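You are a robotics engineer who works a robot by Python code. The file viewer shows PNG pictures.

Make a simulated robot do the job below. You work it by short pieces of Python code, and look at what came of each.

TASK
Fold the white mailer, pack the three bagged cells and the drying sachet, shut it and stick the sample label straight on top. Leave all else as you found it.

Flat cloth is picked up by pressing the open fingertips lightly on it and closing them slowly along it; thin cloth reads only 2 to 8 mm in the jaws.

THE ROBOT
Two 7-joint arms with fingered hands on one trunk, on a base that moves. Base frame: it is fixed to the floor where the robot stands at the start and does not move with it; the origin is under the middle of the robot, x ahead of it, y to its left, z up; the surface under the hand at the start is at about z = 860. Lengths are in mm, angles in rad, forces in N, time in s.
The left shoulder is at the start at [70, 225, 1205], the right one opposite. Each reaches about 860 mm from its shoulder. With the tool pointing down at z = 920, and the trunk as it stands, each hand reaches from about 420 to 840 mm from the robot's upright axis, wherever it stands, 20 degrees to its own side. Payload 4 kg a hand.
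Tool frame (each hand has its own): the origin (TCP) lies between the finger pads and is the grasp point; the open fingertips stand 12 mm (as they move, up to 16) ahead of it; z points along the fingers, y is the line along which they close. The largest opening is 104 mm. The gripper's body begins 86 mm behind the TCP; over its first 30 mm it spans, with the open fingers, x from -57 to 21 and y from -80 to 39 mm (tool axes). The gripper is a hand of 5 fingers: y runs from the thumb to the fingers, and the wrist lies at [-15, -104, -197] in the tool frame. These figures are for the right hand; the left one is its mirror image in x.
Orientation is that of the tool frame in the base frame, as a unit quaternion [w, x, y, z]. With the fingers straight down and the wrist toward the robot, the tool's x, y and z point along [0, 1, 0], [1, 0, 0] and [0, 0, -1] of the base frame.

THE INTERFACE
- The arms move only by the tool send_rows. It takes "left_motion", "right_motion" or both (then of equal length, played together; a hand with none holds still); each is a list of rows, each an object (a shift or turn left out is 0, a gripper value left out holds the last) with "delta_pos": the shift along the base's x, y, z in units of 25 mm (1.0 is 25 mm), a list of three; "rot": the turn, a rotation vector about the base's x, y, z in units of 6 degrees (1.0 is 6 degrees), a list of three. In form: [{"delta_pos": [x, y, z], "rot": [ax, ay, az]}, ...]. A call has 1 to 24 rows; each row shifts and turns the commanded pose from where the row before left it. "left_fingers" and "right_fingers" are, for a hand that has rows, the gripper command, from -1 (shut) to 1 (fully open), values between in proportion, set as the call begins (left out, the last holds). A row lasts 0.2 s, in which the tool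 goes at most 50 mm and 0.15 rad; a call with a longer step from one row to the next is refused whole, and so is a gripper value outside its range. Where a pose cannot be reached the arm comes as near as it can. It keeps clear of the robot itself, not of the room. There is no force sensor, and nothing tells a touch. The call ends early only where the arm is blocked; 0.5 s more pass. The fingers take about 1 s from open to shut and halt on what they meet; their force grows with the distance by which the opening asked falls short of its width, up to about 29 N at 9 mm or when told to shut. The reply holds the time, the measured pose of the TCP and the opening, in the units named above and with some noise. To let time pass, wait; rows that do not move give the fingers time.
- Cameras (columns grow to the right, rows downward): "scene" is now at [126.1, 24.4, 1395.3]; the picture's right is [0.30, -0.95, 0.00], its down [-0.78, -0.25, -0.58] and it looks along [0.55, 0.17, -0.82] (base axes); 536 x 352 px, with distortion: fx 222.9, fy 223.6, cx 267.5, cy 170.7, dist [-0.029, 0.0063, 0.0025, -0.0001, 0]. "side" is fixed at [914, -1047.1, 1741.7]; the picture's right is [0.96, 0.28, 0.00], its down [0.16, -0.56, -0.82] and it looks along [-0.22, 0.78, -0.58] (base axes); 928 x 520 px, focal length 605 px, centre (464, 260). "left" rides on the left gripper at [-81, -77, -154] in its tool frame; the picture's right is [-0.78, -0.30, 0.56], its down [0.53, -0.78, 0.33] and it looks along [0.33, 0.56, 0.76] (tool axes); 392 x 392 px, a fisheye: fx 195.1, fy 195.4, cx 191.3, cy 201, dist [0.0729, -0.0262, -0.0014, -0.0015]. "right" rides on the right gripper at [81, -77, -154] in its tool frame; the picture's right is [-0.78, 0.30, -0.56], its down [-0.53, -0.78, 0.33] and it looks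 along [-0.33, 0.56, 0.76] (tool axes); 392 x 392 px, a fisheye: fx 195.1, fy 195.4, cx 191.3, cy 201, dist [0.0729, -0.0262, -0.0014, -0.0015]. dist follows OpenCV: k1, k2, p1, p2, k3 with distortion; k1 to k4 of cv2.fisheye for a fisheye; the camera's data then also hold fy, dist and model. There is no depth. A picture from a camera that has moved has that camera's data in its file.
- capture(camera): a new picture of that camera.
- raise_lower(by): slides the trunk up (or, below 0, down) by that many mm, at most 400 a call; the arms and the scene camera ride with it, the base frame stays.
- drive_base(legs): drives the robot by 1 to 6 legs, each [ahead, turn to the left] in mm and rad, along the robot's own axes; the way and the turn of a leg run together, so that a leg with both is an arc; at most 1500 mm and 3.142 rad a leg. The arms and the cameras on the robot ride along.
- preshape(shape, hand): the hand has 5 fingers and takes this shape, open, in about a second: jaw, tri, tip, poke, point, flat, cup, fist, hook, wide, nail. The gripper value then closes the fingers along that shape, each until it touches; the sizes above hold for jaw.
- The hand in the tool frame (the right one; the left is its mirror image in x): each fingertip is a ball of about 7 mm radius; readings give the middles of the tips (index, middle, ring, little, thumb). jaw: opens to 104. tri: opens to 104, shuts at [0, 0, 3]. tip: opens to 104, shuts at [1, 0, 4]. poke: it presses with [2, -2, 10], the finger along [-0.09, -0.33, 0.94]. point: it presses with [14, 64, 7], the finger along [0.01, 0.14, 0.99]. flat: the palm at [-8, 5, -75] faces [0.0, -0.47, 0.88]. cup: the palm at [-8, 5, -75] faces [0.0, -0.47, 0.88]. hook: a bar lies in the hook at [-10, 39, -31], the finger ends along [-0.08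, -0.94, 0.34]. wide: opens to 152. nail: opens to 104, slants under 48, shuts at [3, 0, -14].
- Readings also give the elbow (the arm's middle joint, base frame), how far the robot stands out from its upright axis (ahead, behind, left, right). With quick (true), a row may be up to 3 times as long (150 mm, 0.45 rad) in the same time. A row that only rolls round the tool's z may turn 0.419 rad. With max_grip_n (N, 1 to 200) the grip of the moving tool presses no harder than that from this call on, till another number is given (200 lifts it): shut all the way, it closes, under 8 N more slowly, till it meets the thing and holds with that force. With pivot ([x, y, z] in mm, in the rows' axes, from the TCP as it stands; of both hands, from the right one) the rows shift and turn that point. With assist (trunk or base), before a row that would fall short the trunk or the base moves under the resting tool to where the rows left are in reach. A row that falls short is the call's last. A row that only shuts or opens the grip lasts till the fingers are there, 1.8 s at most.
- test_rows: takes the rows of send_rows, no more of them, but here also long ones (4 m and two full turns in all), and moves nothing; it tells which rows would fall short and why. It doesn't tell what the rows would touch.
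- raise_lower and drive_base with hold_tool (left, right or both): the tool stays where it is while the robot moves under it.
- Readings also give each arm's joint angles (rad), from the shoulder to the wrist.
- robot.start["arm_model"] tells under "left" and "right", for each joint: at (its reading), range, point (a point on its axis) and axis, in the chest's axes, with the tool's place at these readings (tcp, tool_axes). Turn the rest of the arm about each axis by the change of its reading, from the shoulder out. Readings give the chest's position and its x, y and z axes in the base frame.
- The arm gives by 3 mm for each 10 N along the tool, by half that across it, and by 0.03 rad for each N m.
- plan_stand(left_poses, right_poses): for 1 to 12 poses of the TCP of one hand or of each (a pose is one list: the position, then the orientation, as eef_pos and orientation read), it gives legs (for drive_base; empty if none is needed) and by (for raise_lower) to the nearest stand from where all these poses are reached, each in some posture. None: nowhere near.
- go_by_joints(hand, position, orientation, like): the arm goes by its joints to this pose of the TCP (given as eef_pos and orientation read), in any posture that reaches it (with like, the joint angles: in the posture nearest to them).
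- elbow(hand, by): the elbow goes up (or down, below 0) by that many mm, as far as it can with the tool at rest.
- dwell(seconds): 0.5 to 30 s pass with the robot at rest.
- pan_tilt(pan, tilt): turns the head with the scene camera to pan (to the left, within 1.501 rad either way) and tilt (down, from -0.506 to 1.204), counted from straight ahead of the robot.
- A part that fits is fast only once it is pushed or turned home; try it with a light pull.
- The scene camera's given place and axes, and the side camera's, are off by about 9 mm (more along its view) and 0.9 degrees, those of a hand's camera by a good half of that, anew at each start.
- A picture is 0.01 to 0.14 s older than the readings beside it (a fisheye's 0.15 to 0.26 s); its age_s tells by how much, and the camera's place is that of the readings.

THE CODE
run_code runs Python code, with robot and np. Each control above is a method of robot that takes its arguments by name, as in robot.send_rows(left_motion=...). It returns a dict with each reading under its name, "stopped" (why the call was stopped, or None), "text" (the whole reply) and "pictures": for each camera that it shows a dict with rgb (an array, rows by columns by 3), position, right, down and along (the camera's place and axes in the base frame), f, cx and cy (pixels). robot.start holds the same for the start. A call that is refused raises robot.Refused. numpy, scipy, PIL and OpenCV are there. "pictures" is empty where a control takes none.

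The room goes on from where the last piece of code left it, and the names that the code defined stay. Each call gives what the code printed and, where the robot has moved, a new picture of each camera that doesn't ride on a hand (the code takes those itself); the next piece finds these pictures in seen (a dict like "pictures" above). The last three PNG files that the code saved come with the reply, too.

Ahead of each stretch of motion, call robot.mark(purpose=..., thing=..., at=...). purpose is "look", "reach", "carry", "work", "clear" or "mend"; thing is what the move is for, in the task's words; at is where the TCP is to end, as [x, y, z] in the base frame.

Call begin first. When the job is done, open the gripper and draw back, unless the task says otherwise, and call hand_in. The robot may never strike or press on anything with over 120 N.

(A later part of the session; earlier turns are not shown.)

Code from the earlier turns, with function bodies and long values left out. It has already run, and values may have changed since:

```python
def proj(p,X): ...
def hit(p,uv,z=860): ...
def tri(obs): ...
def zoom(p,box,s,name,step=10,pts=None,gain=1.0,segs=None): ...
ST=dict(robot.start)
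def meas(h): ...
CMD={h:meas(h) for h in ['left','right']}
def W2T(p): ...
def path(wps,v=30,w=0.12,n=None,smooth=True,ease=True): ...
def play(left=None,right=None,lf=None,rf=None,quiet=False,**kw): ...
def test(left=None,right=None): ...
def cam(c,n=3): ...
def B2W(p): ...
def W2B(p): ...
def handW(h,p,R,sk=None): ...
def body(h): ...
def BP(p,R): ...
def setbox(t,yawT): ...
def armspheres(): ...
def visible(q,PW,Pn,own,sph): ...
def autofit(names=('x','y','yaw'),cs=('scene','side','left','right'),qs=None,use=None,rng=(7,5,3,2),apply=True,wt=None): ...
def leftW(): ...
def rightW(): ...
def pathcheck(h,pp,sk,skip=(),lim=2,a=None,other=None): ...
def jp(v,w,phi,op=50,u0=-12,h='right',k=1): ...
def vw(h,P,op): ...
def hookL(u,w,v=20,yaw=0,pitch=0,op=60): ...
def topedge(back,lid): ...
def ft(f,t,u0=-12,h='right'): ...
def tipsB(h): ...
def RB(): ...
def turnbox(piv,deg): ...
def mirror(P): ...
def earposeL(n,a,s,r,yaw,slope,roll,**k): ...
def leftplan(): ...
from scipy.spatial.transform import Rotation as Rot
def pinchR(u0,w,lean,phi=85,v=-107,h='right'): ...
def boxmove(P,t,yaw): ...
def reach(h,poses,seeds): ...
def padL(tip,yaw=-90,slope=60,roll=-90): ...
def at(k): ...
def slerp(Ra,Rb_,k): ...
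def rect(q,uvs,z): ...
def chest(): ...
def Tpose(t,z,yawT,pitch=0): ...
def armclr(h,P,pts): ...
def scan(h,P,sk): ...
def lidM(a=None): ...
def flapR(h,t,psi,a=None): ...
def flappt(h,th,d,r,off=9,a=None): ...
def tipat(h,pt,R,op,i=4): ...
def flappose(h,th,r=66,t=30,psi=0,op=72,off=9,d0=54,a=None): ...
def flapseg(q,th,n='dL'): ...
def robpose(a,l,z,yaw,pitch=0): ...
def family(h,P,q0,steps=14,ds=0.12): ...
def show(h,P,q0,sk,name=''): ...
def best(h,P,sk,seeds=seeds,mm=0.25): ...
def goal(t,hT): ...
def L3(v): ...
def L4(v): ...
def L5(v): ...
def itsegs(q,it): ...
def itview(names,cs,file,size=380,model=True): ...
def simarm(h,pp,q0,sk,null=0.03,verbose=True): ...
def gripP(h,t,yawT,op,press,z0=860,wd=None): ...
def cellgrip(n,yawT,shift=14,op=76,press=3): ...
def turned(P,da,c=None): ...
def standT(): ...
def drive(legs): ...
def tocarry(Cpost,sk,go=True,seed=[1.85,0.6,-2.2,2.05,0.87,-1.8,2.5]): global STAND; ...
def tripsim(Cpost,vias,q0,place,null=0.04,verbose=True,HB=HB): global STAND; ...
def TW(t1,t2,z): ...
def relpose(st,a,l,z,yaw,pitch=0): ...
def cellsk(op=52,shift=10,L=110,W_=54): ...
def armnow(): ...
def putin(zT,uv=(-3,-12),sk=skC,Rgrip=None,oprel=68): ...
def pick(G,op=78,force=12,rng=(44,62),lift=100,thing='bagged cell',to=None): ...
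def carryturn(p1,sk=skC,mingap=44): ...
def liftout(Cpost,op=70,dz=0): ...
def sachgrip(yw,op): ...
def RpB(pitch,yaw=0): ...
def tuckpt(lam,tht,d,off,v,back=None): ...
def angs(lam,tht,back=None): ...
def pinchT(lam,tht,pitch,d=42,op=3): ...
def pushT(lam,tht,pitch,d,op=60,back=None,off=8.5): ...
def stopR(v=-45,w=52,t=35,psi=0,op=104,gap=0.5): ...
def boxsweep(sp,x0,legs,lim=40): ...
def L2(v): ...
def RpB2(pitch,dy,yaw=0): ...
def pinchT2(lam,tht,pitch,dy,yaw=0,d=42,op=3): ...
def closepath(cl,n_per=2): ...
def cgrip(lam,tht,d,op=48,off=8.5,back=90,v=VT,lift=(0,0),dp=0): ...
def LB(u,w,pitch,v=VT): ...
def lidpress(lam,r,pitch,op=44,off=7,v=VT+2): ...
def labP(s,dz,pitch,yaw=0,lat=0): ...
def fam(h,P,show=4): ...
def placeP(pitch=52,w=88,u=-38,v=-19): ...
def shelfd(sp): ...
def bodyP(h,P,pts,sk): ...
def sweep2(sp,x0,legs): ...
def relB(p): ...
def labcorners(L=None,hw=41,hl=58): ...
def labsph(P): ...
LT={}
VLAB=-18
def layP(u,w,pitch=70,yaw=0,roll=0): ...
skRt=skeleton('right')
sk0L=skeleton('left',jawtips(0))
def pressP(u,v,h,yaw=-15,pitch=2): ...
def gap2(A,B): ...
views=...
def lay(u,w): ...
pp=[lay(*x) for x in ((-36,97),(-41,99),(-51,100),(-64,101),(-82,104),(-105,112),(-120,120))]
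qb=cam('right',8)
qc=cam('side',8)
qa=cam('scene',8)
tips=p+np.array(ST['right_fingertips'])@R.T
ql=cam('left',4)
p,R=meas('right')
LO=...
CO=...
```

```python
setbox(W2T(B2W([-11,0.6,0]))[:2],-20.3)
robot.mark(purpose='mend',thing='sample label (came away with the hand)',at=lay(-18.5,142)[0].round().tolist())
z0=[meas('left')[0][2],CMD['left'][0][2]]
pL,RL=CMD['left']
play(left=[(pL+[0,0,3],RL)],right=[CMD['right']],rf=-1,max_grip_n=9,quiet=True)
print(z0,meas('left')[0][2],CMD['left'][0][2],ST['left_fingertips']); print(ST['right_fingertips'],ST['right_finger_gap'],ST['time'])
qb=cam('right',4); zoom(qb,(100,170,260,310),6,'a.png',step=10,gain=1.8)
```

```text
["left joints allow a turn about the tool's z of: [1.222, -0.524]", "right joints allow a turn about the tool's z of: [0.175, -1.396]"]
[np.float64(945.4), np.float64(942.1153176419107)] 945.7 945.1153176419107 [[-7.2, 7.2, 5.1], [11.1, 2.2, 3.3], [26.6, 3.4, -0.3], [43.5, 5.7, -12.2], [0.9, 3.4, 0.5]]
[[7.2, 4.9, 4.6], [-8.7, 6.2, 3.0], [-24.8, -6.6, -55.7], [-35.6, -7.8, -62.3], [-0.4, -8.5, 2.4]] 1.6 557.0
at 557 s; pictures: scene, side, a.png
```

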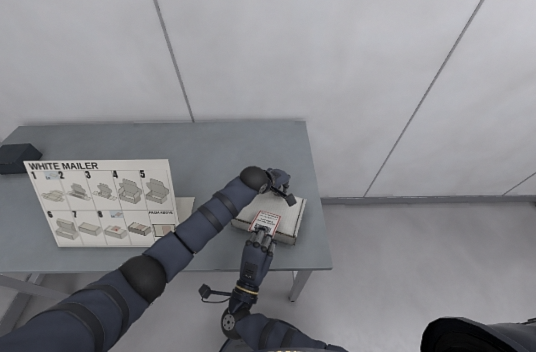

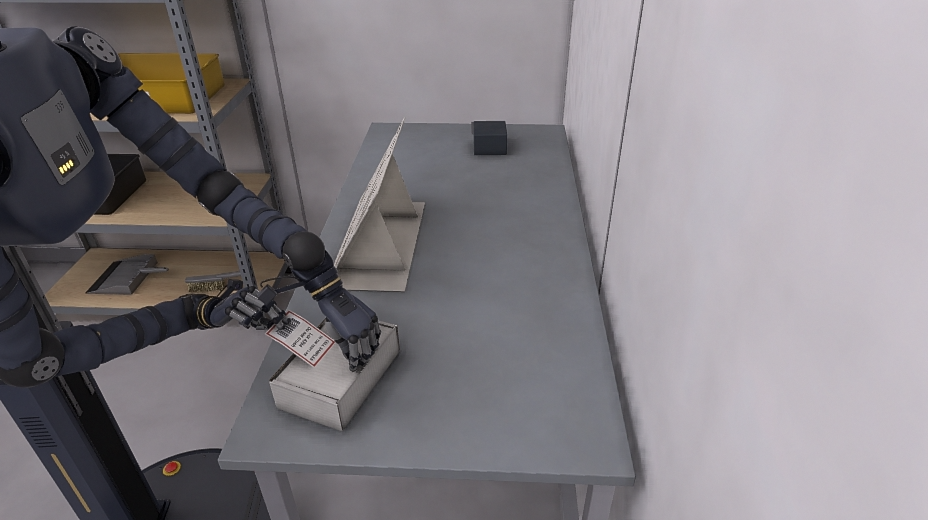

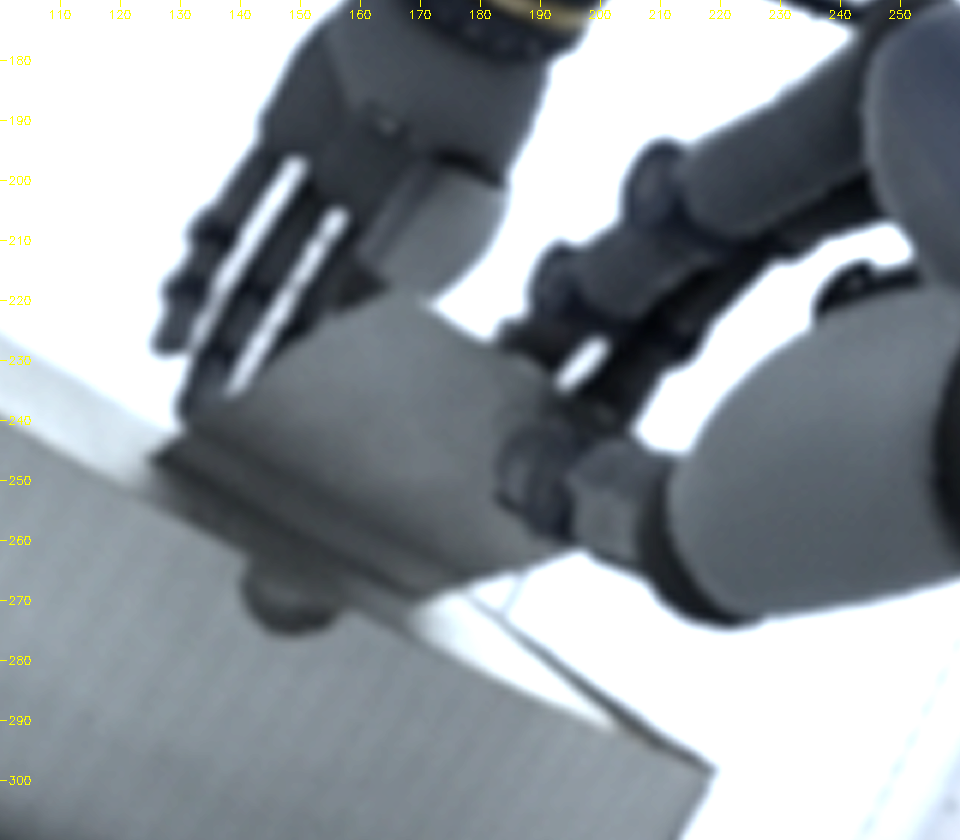

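```python
ZC=945.5
HOV=lay(-20,146); LW=pressP(46,55,46)
pl=path([CMD['left'],(CMD['left'][0]+[0,0,16]+6*RB()[:,1],CMD['left'][1]),LW],n=5); pl+= [pl[-1]]*3
prr=path([CMD['right'],lay(-104,138),lay(-75,149),HOV],n=8)
print([gap2(handW('left',*a,sk0L),np.vstack([handW('right',*b,skRt),labsph(b)])) for a,b in zip(pl,prr)],[W2B(b[0]).round() for b in prr])
play(left=pl,right=prr)
print(ST['right_fingertips'])
qa=cam('scene',4); qb=cam('right',4); qc=cam('side',6); ql=cam('left',4)
views()
```

```text
[59, 54, 44, 38, 40, 33, 27, 24] [array([-108.,  -17.,  129.]), array([-102.,  -17.,  140.]), array([-88., -17., 147.]), array([-72., -17., 149.]), array([-58., -17., 149.]), array([-43., -17., 148.]), array([-28., -17., 147.]), array([-20., -17., 146.])]
["left joints allow a turn about the tool's z of: [1.396, -1.047]", "right joints allow a turn about the tool's z of: [0.524, -1.396]"]
t 559.9 rows 8
left T [239.  230.  989.4] err [ 1.2  1.5 -0.9] rot [ 0.   0.1 -0.3] gap 0.1 elbowT [ -89.  491. 1151.] q [ 0.65  0.13 -0.86  1.38  0.52 -1.05  0.07]
right T [ 151.9  184.4 1007.2] err [ 0.5 -0.9 -0.3] rot [ 0.1 -0.1  0.1] gap 0.1 elbowT [-219.   -3. 1076.] q [ 0.02  0.04 -0.9   1.33  1.26  1.44 -1.27]
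[[7.2, 4.9, 4.6], [-9.1, 4.8, 2.9], [-24.7, -5.2, -64.9], [-36.9, -5.2, -70.6], [0.2, -5.9, 2.8]]
at 560 s; pictures: scene, side, a.png, b.png, c.png
```

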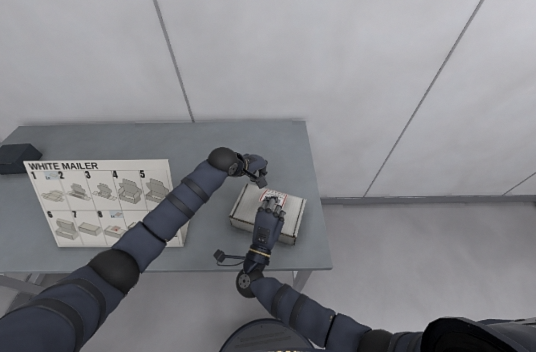

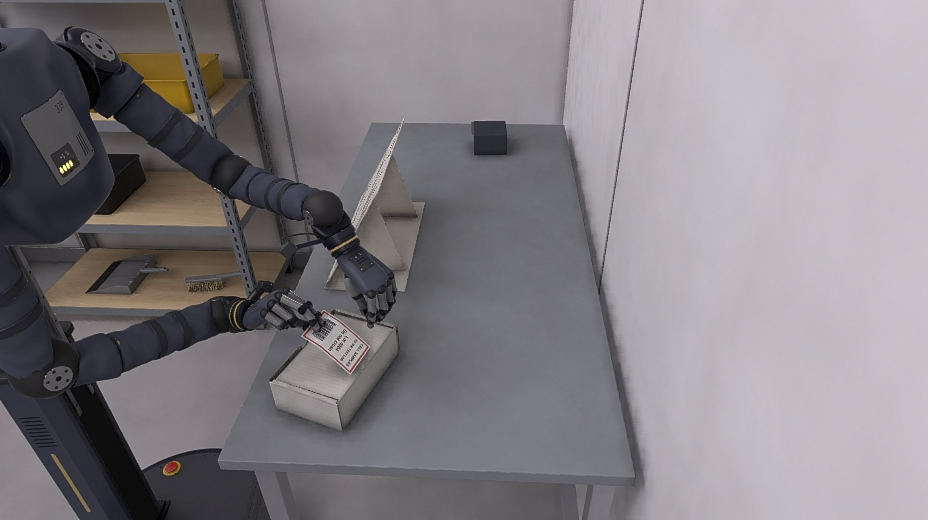

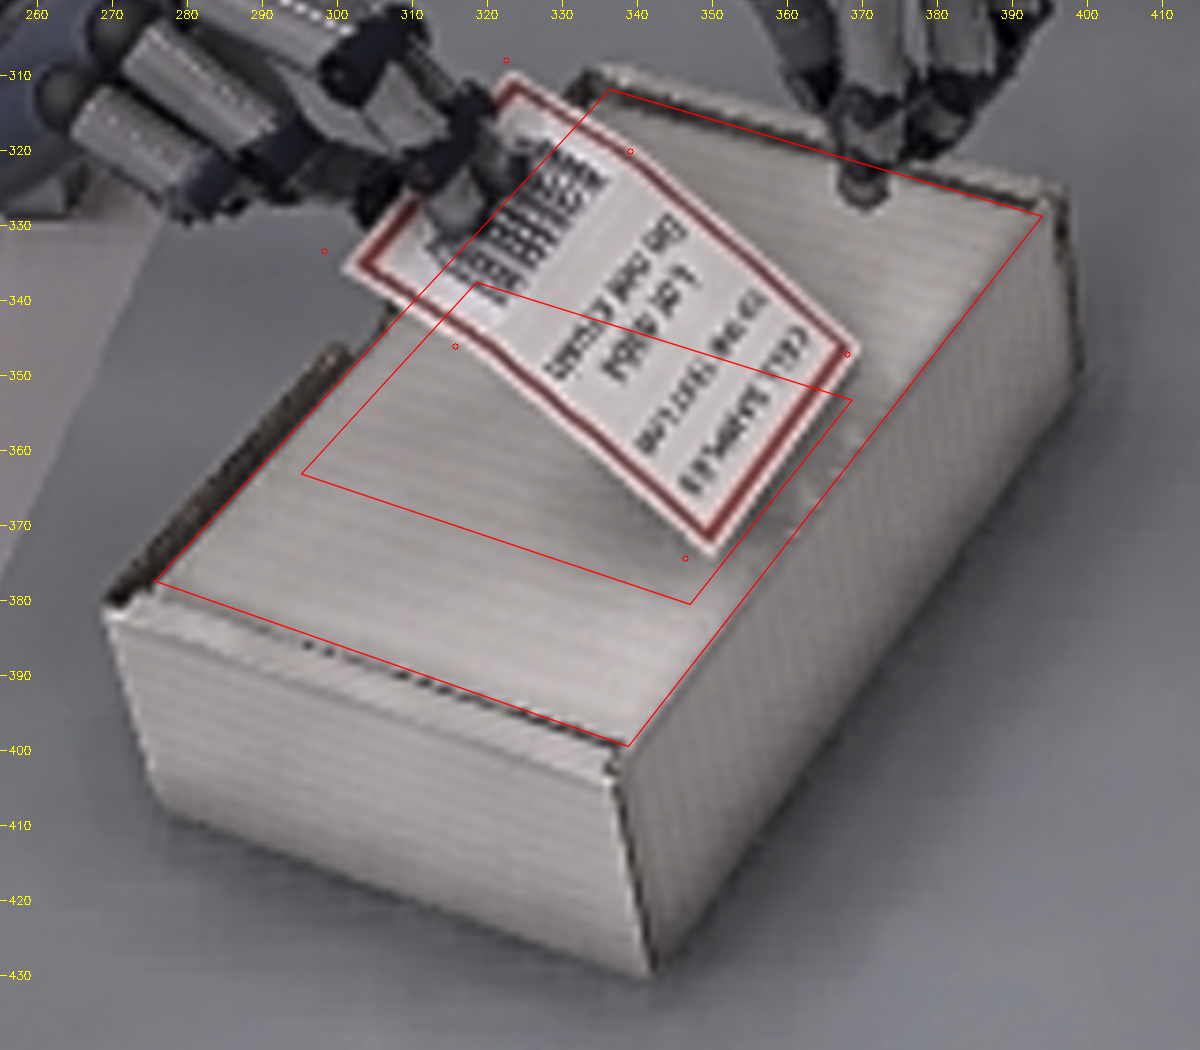

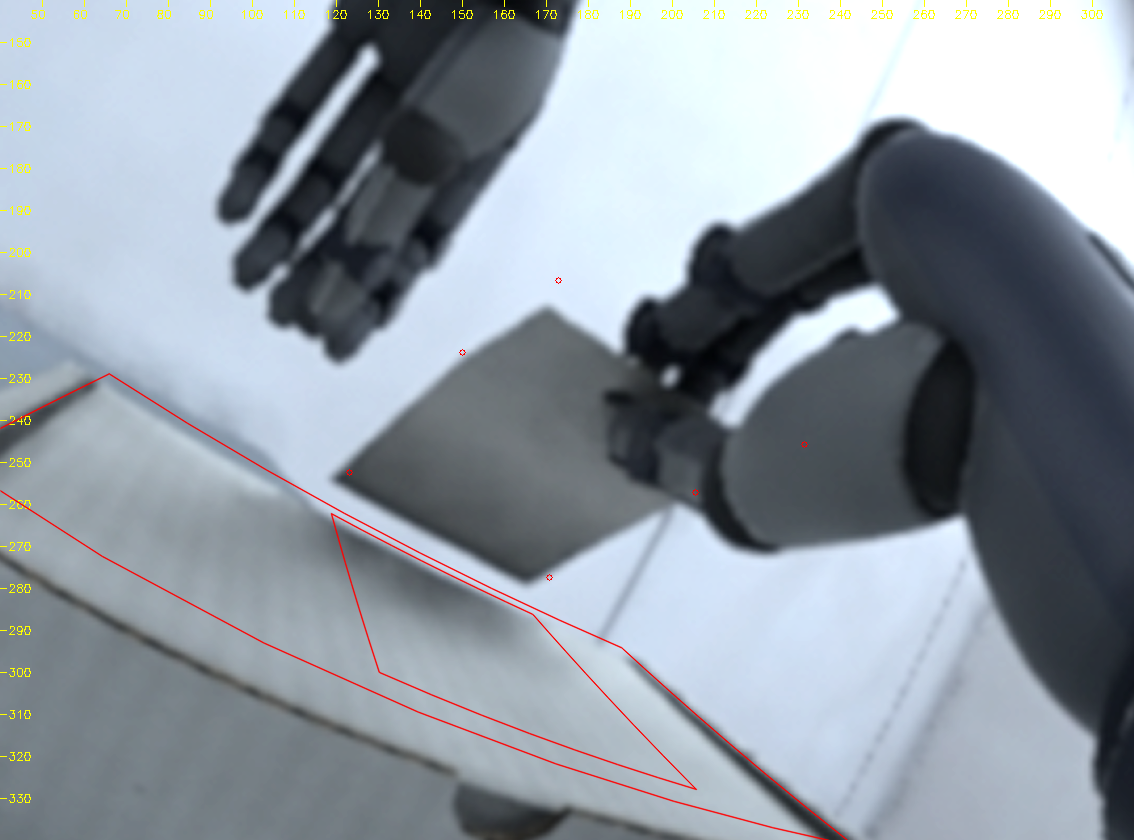

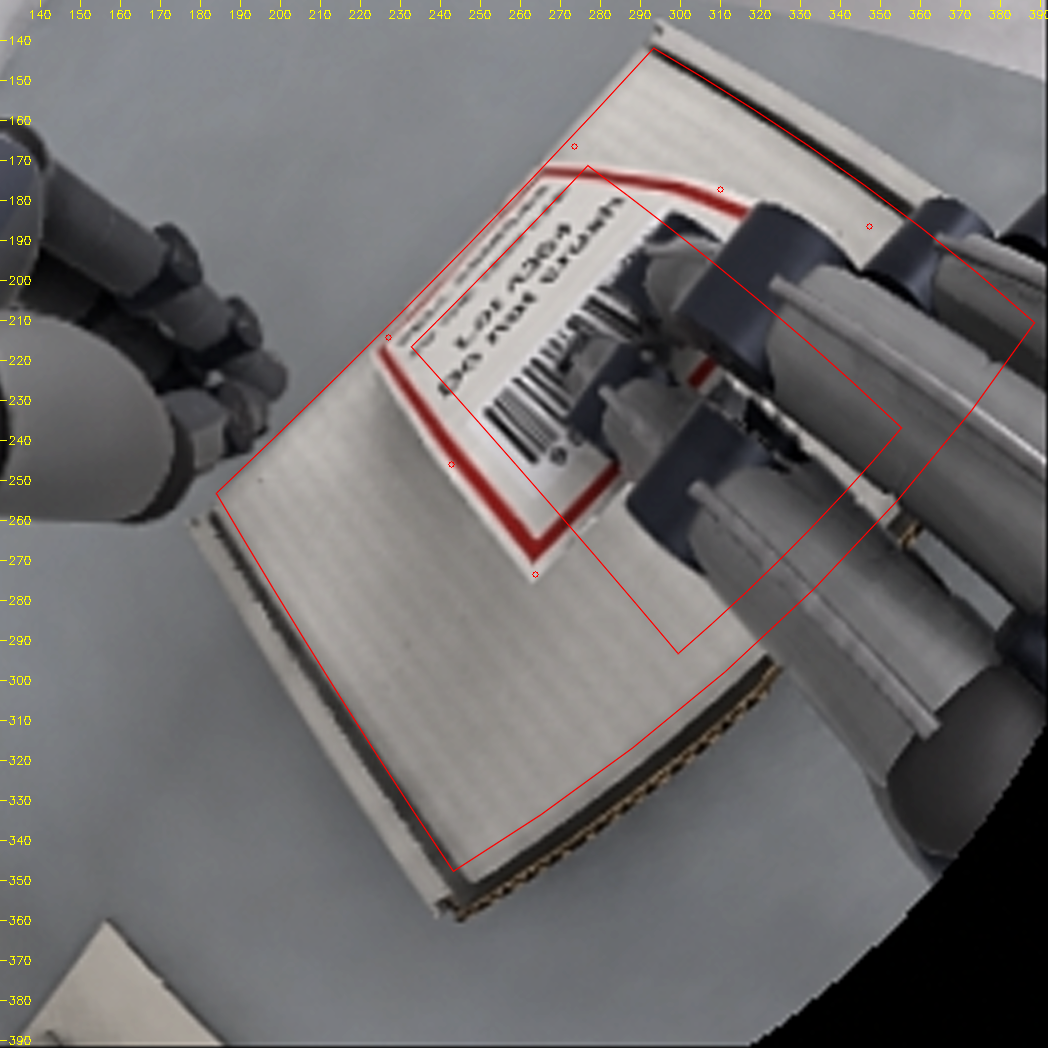

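```python
p,R=meas('right')
LO={'nl':[(qc,(323.3,309.3)),(qb,(170.3,212.8)),(ql,(263.3,275.3))],'kl':[(qc,(340,319)),(qb,(149,225.5))],'fl':[(qc,(370,346.3)),(qb,(118.5,253.7)),(ql,(222.5,217.5))],'fr':[(qc,(349.8,374.9)),(qb,(165.2,279)),(ql,(264.3,170.3))]}
for k,o in LO.items():
    X,e=tri(o); LT[k]=(X-p)@R; print(k,W2B(X).round(1),'tool',LT[k].round(1),np.round(e,1),'| side+left',W2B(tri([o[0],o[-1]])[0]).round(1))
CO={'bl':[(qc,(393.3,328.3)),(ql,(183.5,256.8))],'br':[(qc,(337.8,400.2)),(ql,(293,142.8))],'fl':[(qc,(335.5,312)),(ql,(246.5,350.5))]}
for k,o in CO.items():
    X,e=tri(o); print('lid',k,W2B(X).round(1),np.round(e,1))
print(W2B(p))
```

```text
nl [-33.8  21.9 149.7] tool [ 39.5  -0.6 -14.9] [1.  1.9 0.9] | side+left [-33.7  22.6 150.4]
kl [ -2.3  25.2 132.2] tool [42.8 -6.2 20.7] [2. 2.] | side+left [ -2.3  25.2 132.2]
fl [57.9 27.3 83.3] tool [ 44.8 -31.6  94. ] [1.  2.2 1.9] | side+left [58.  27.6 85. ]
fr [ 61.8 -48.2  81.3] tool [-30.7 -33.5  97.9] [2.  2.5 4.1] | side+left [ 62.2 -47.3  82.6]
lid bl [ 65.1 103.4  70.5] [0.7 0.7]
lid br [  67.4 -100.2   70.9] [1.2 1.2]
lid fl [-72.2 101.2  68.9] [1. 1.]
[-19.178 -17.539 145.7  ]
at 560 s; pictures: none, as the robot has not moved
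```

```python
setbox(W2T(B2W([-2,0.8,0]))[:2],-20.3+0.7); WL=71.7
wd=LT['fl']-LT['fr']; wd/=np.linalg.norm(wd)
rv=np.cross(wd,[1,0,0]); Rfix=Rot.from_rotvec(rv).as_matrix()      # turns the label's width onto the tool's x
RL2=RpB(70)@Rfix; print(np.degrees(rv), RB().T@RL2@wd, RB().T@RL2@(LT['fl']-LT['nl']))
FAR=(LT['fl']+LT['fr'])/2; fb=RB().T@RL2@FAR; print('far rel',fb)
def lay(u,w): return B2W([u,VLAB-fb[1],w]),RL2
UF=57.0; kb=np.array([20.5,-14.]); Lk=np.hypot(fb[0]-kb[0],fb[2]-kb[1]); print(Lk)
def arc_u(w): return UF-kb[0]-np.sqrt(Lk**2-min(w+kb[1]-WL,-fb[2]+kb[1])**2)
ws=[141,135,128,120,112,104,98.5,96]
pp=[lay(arc_u(w),w) for w in ws]; print([(round(arc_u(w),1),w) for w in ws])
pathcheck('right',pp,skRt,lim=6)
robot.mark(purpose='carry',thing='sample label',at=pp[-1][0].round().tolist())
play(right=pp)
qa=cam('scene',4); qb=cam('right',4); qc=cam('side',6); ql=cam('left',4)
views()
```

```text
[ 0.    -2.945 -1.398] [-0.  1.  0.] [ 91.774  -1.13  -66.459]
far rel [ 79.157   1.294 -63.565]
76.79394260568267
[(np.float64(-22.2), 141), (np.float64(-22.4), 135), (np.float64(-27.6), 128), (np.float64(-32.2), 120), (np.float64(-35.6), 112), (np.float64(-38.1), 104), (np.float64(-39.2), 98.5), (np.float64(-39.6), 96)]
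pathcheck 8 []
["right joints allow a turn about the tool's z of: [0.175, -1.92]"]
t 561.8 rows 8
right T [130.4 190.3 957.4] err [-0.1 -0.4 -0.1] rot [ 0.  -0.1  0.1] gap 0.1 elbowT [-209.   19. 1075.] q [ 0.05 -0.02 -0.96  1.09  1.28  1.58 -1.16]
at 565 s; pictures: scene, side, a.png, b.png, c.png
```

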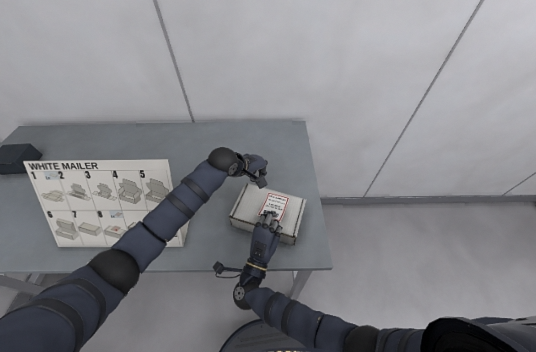

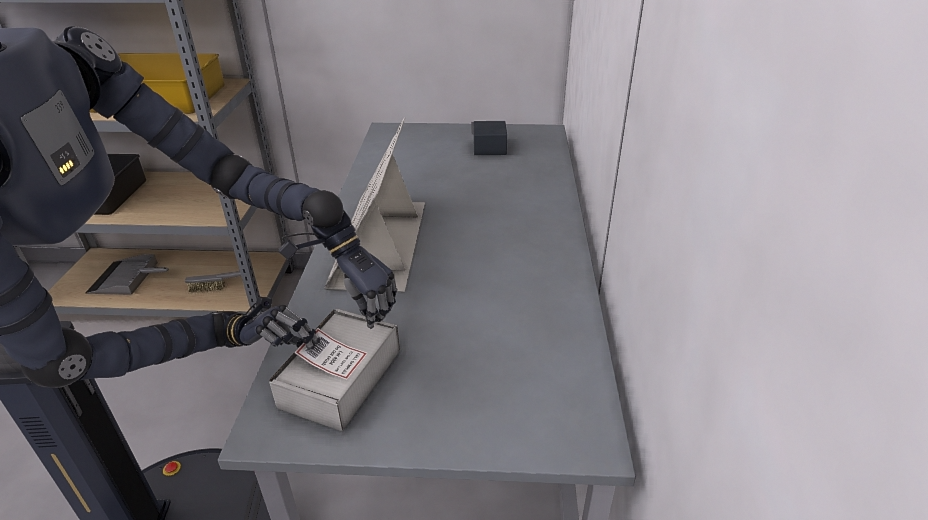

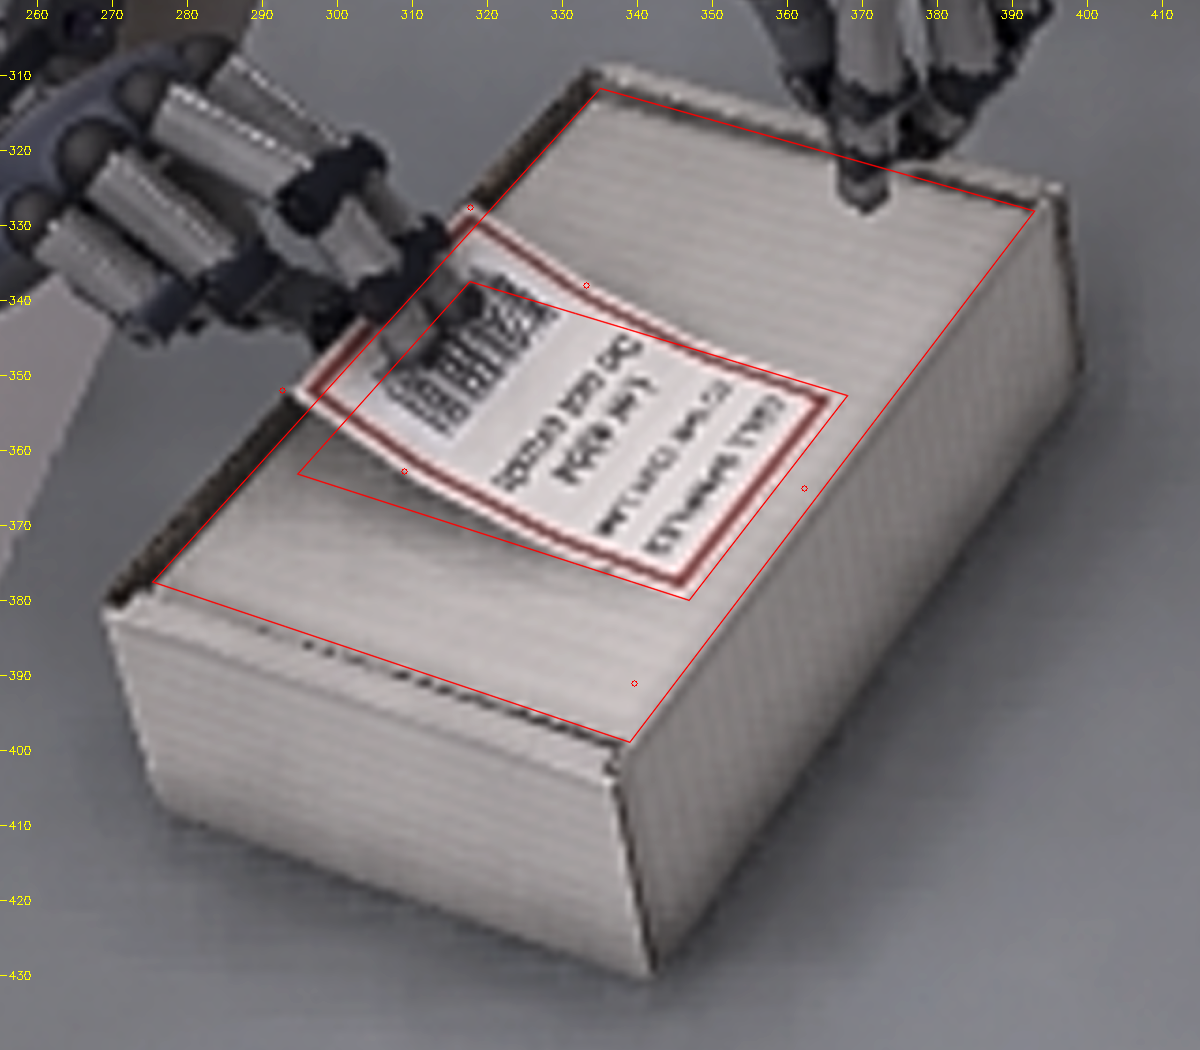

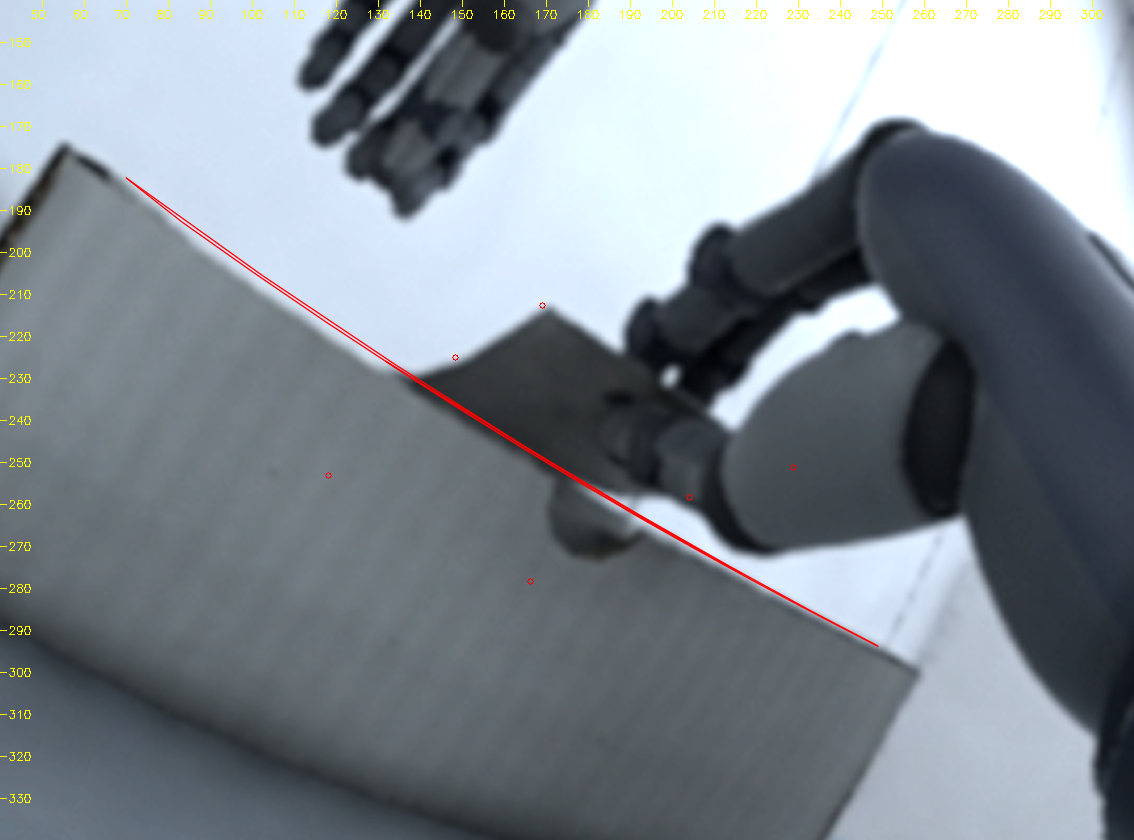

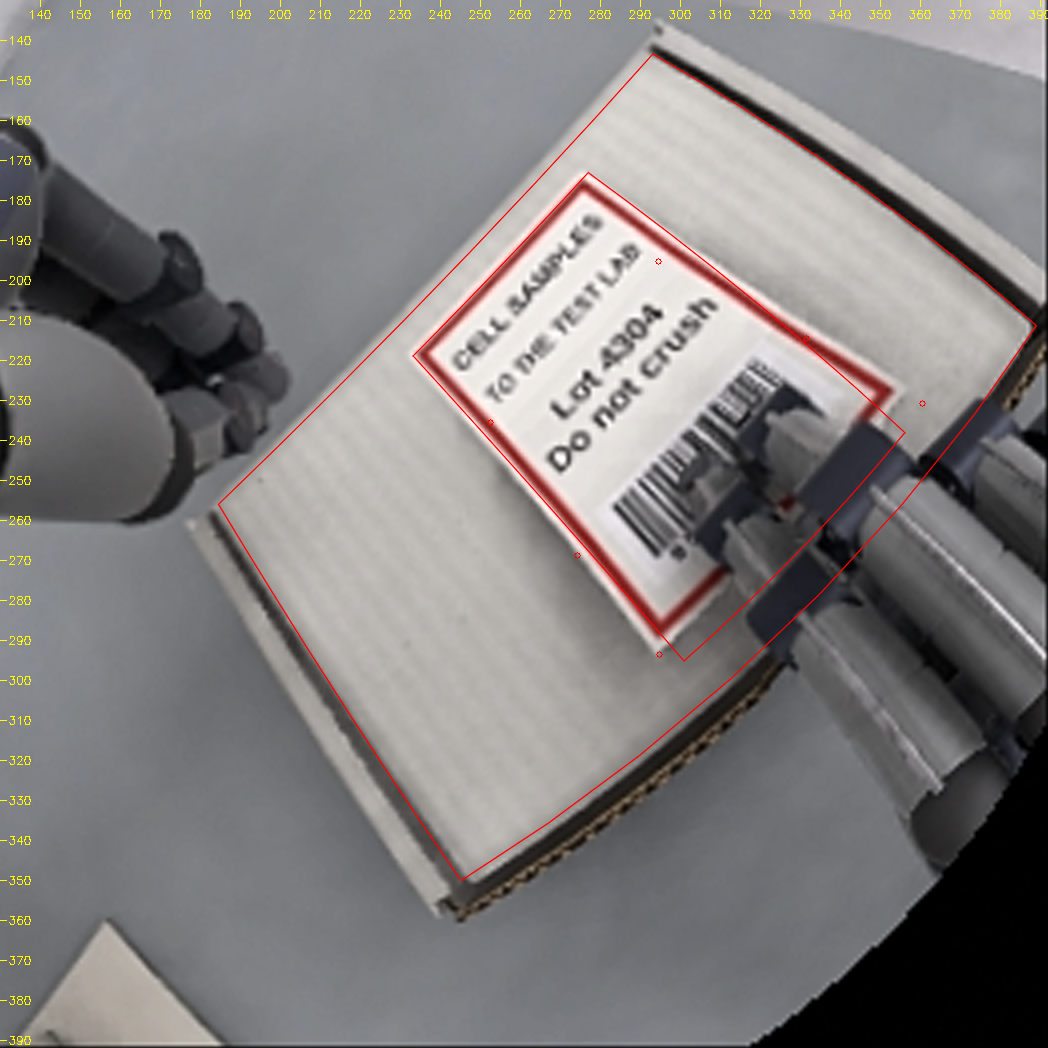

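```python
def pressZ(u,v,dz,yaw=-15):
    P=pressP(u,v,0,yaw); P[0][2]=ZC+dz; return P
PR1=pressZ(24,VLAB,-3.2)
robot.mark(purpose='work',thing='sample label (press on)',at=PR1[0].round().tolist())
pp=path([CMD['left'],pressZ(32,8,29),pressZ(24,VLAB,9)],v=26)+[pressZ(24,VLAB,3),pressZ(24,VLAB,-1),PR1]
print([gap2(handW('left',*a,sk0L),body('right')) for a in pp])
play(left=pp); print(tipsB('left'))
robot.mark(purpose='clear',thing='sample label',at=lay(-110,115)[0].round().tolist())
u0=arc_u(96)
play(right=[lay(u0+1,99),lay(u0+1.5,100.5),lay(u0+1.5,100.5),lay(u0+1.5,100.5)],rf=2*18/104-1,max_grip_n=200)
print(ST['right_fingertips'])
qa=cam('scene',4); qb=cam('right',6); qc=cam('side',6); ql=cam('left',4)
views(); zoom(qb,(125,185,245,290),9,'b.png',step=5,gain=2.2)
```

```text
[80, 62, 47, 35, 31, 30, 28, 28]
["left joints allow a turn about the tool's z of: [1.571, -0.524]"]
t 567.5 rows 8
left T [192.4 168.7 945.7] err [ 1.9 -0.7  3.4] rot [-0.2 -0.1  0.2] gap 0.1 elbowT [-117.  457. 1127.] q [ 0.52  0.04 -0.93  1.38  0.31 -1.    0.21]
[[ 30.2 -28.1  79.7]
 [ 30.5  -9.2  81.4]
 [ 36.2   5.5  84.6]
 [ 42.3  21.4  96.5]
 [ 28.  -18.8  83.3]]
["right joints allow a turn about the tool's z of: [0.175, -1.92]"]
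t 569.6 rows 4
right T [133.5 189.4 960.7] err [ 1.5 -0.8 -1.3] rot [-0.   0.   0.1] gap 19.7 elbowT [-214.   11. 1079.] q [ 0.05 -0.01 -0.95  1.11  1.28  1.57 -1.17]
[[9.2, 15.4, 4.2], [-8.9, 15.8, 4.6], [-24.8, -6.4, -56.0], [-36.2, -8.1, -62.5], [0.5, -19.2, 2.9]]
at 574 s; pictures: scene, side, a.png, c.png, b.png
```

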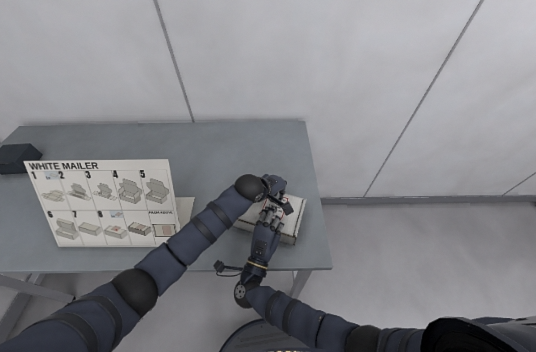

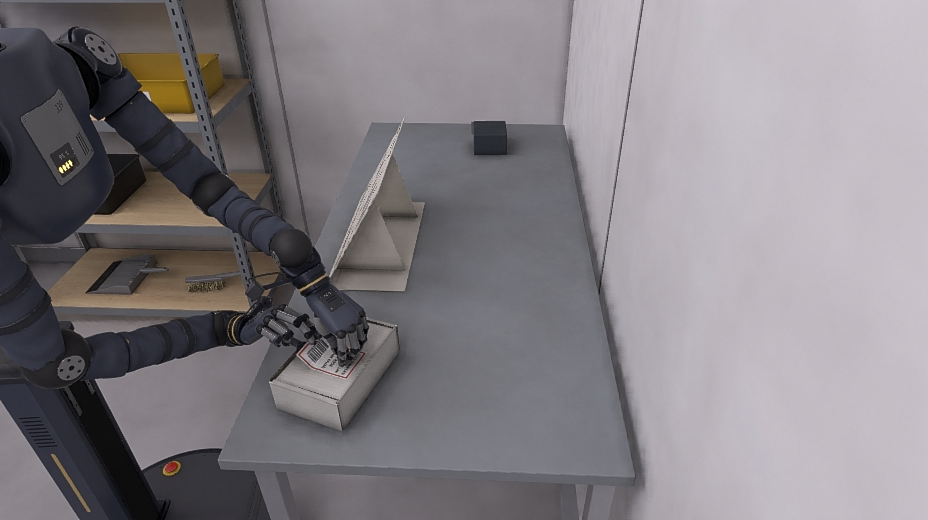

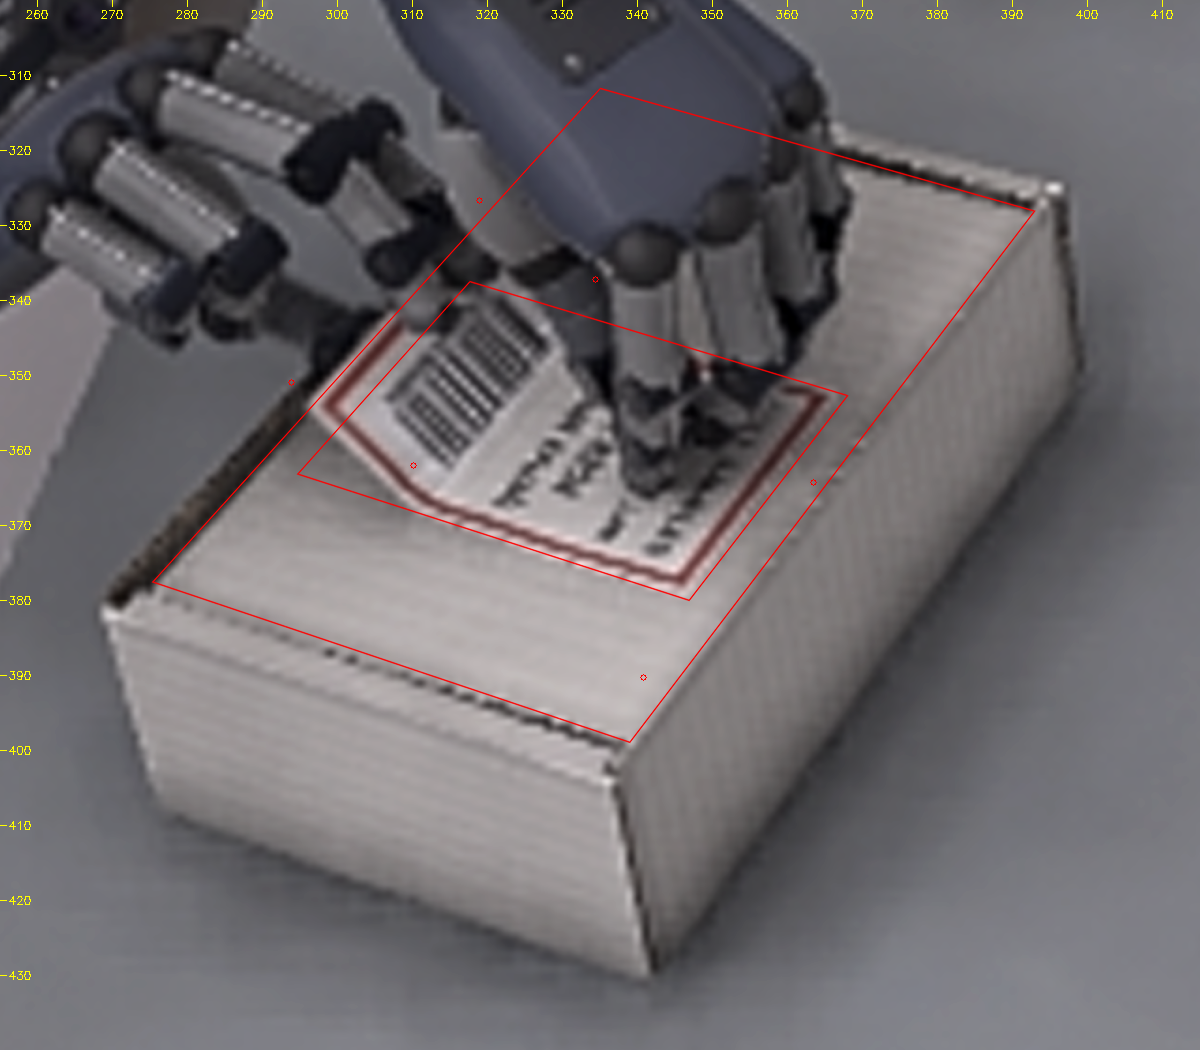

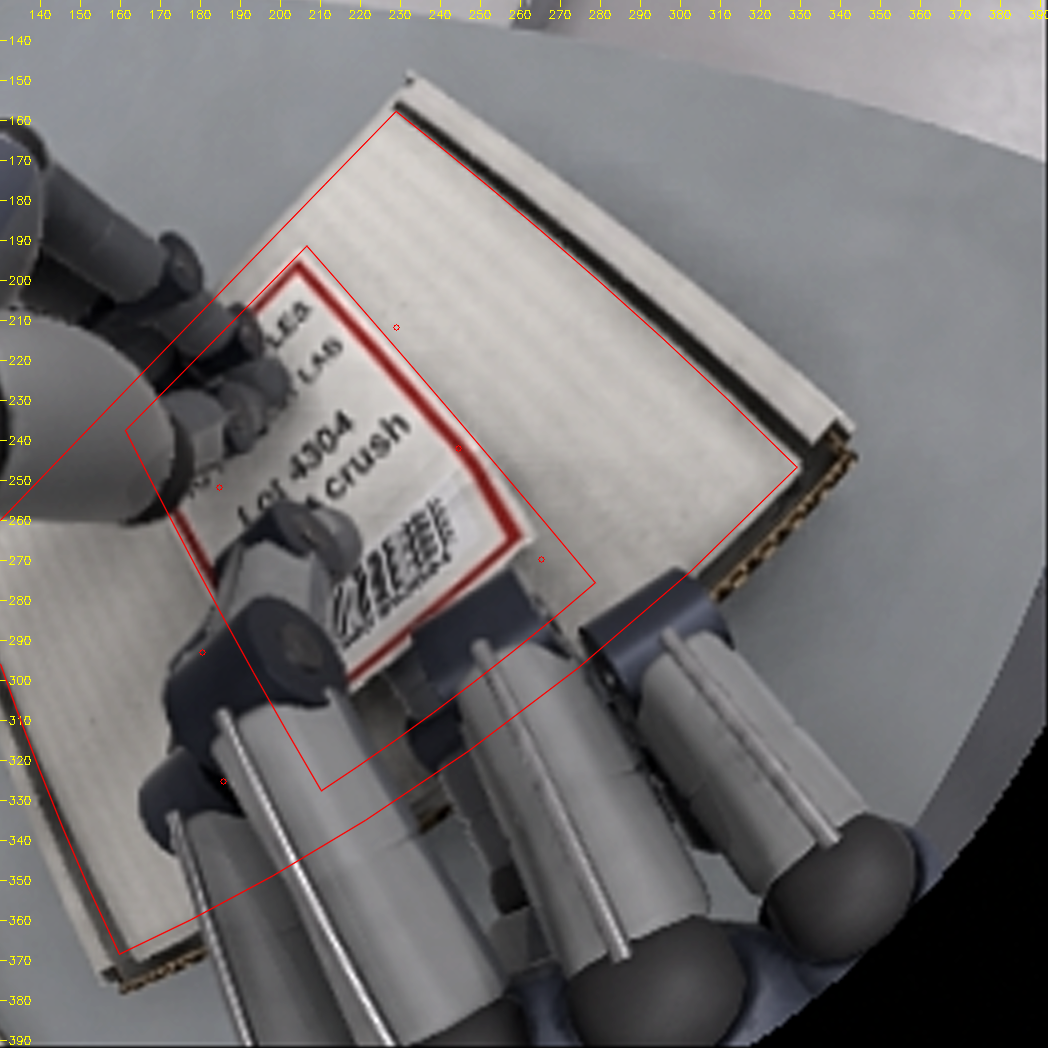

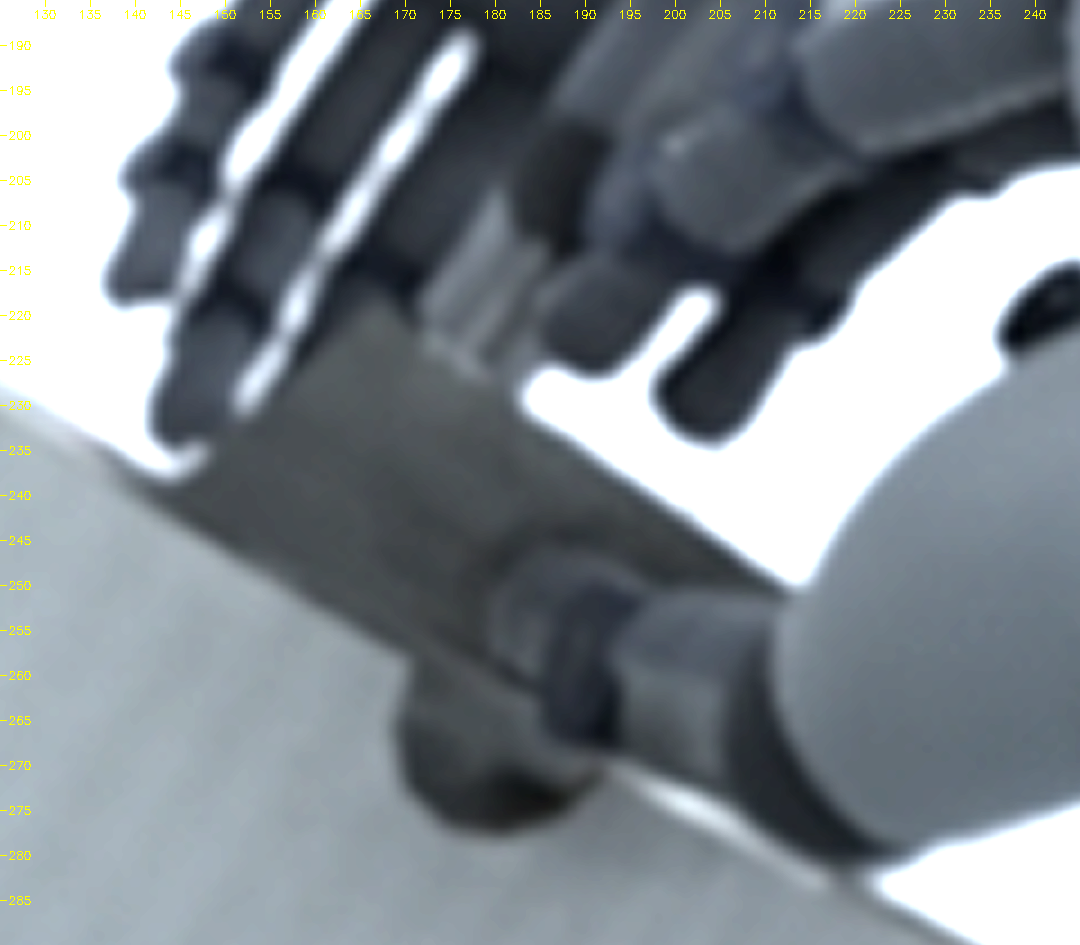

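```python
play(right=[lay(u0-1.5,102.5),lay(u0-7,103.5)])
qa=cam('scene',4); qb=cam('right',6); qc=cam('side',6); ql=cam('left',4)
views(); zoom(qb,(125,185,245,290),9,'b.png',step=5,gain=2.2)
```

```text
["right joints allow a turn about the tool's z of: [0.175, -1.92]"]
t 576.6 rows 2
right T [127.1 189.7 963.9] err [ 3.2 -3.4 -1.1] rot [-0.  -0.1  0.2] gap 17.5 elbowT [-215.   16. 1074.] q [ 0.04 -0.01 -0.98  1.13  1.29  1.58 -1.19]
at 581 s; pictures: scene, side, a.png, c.png, b.png
```

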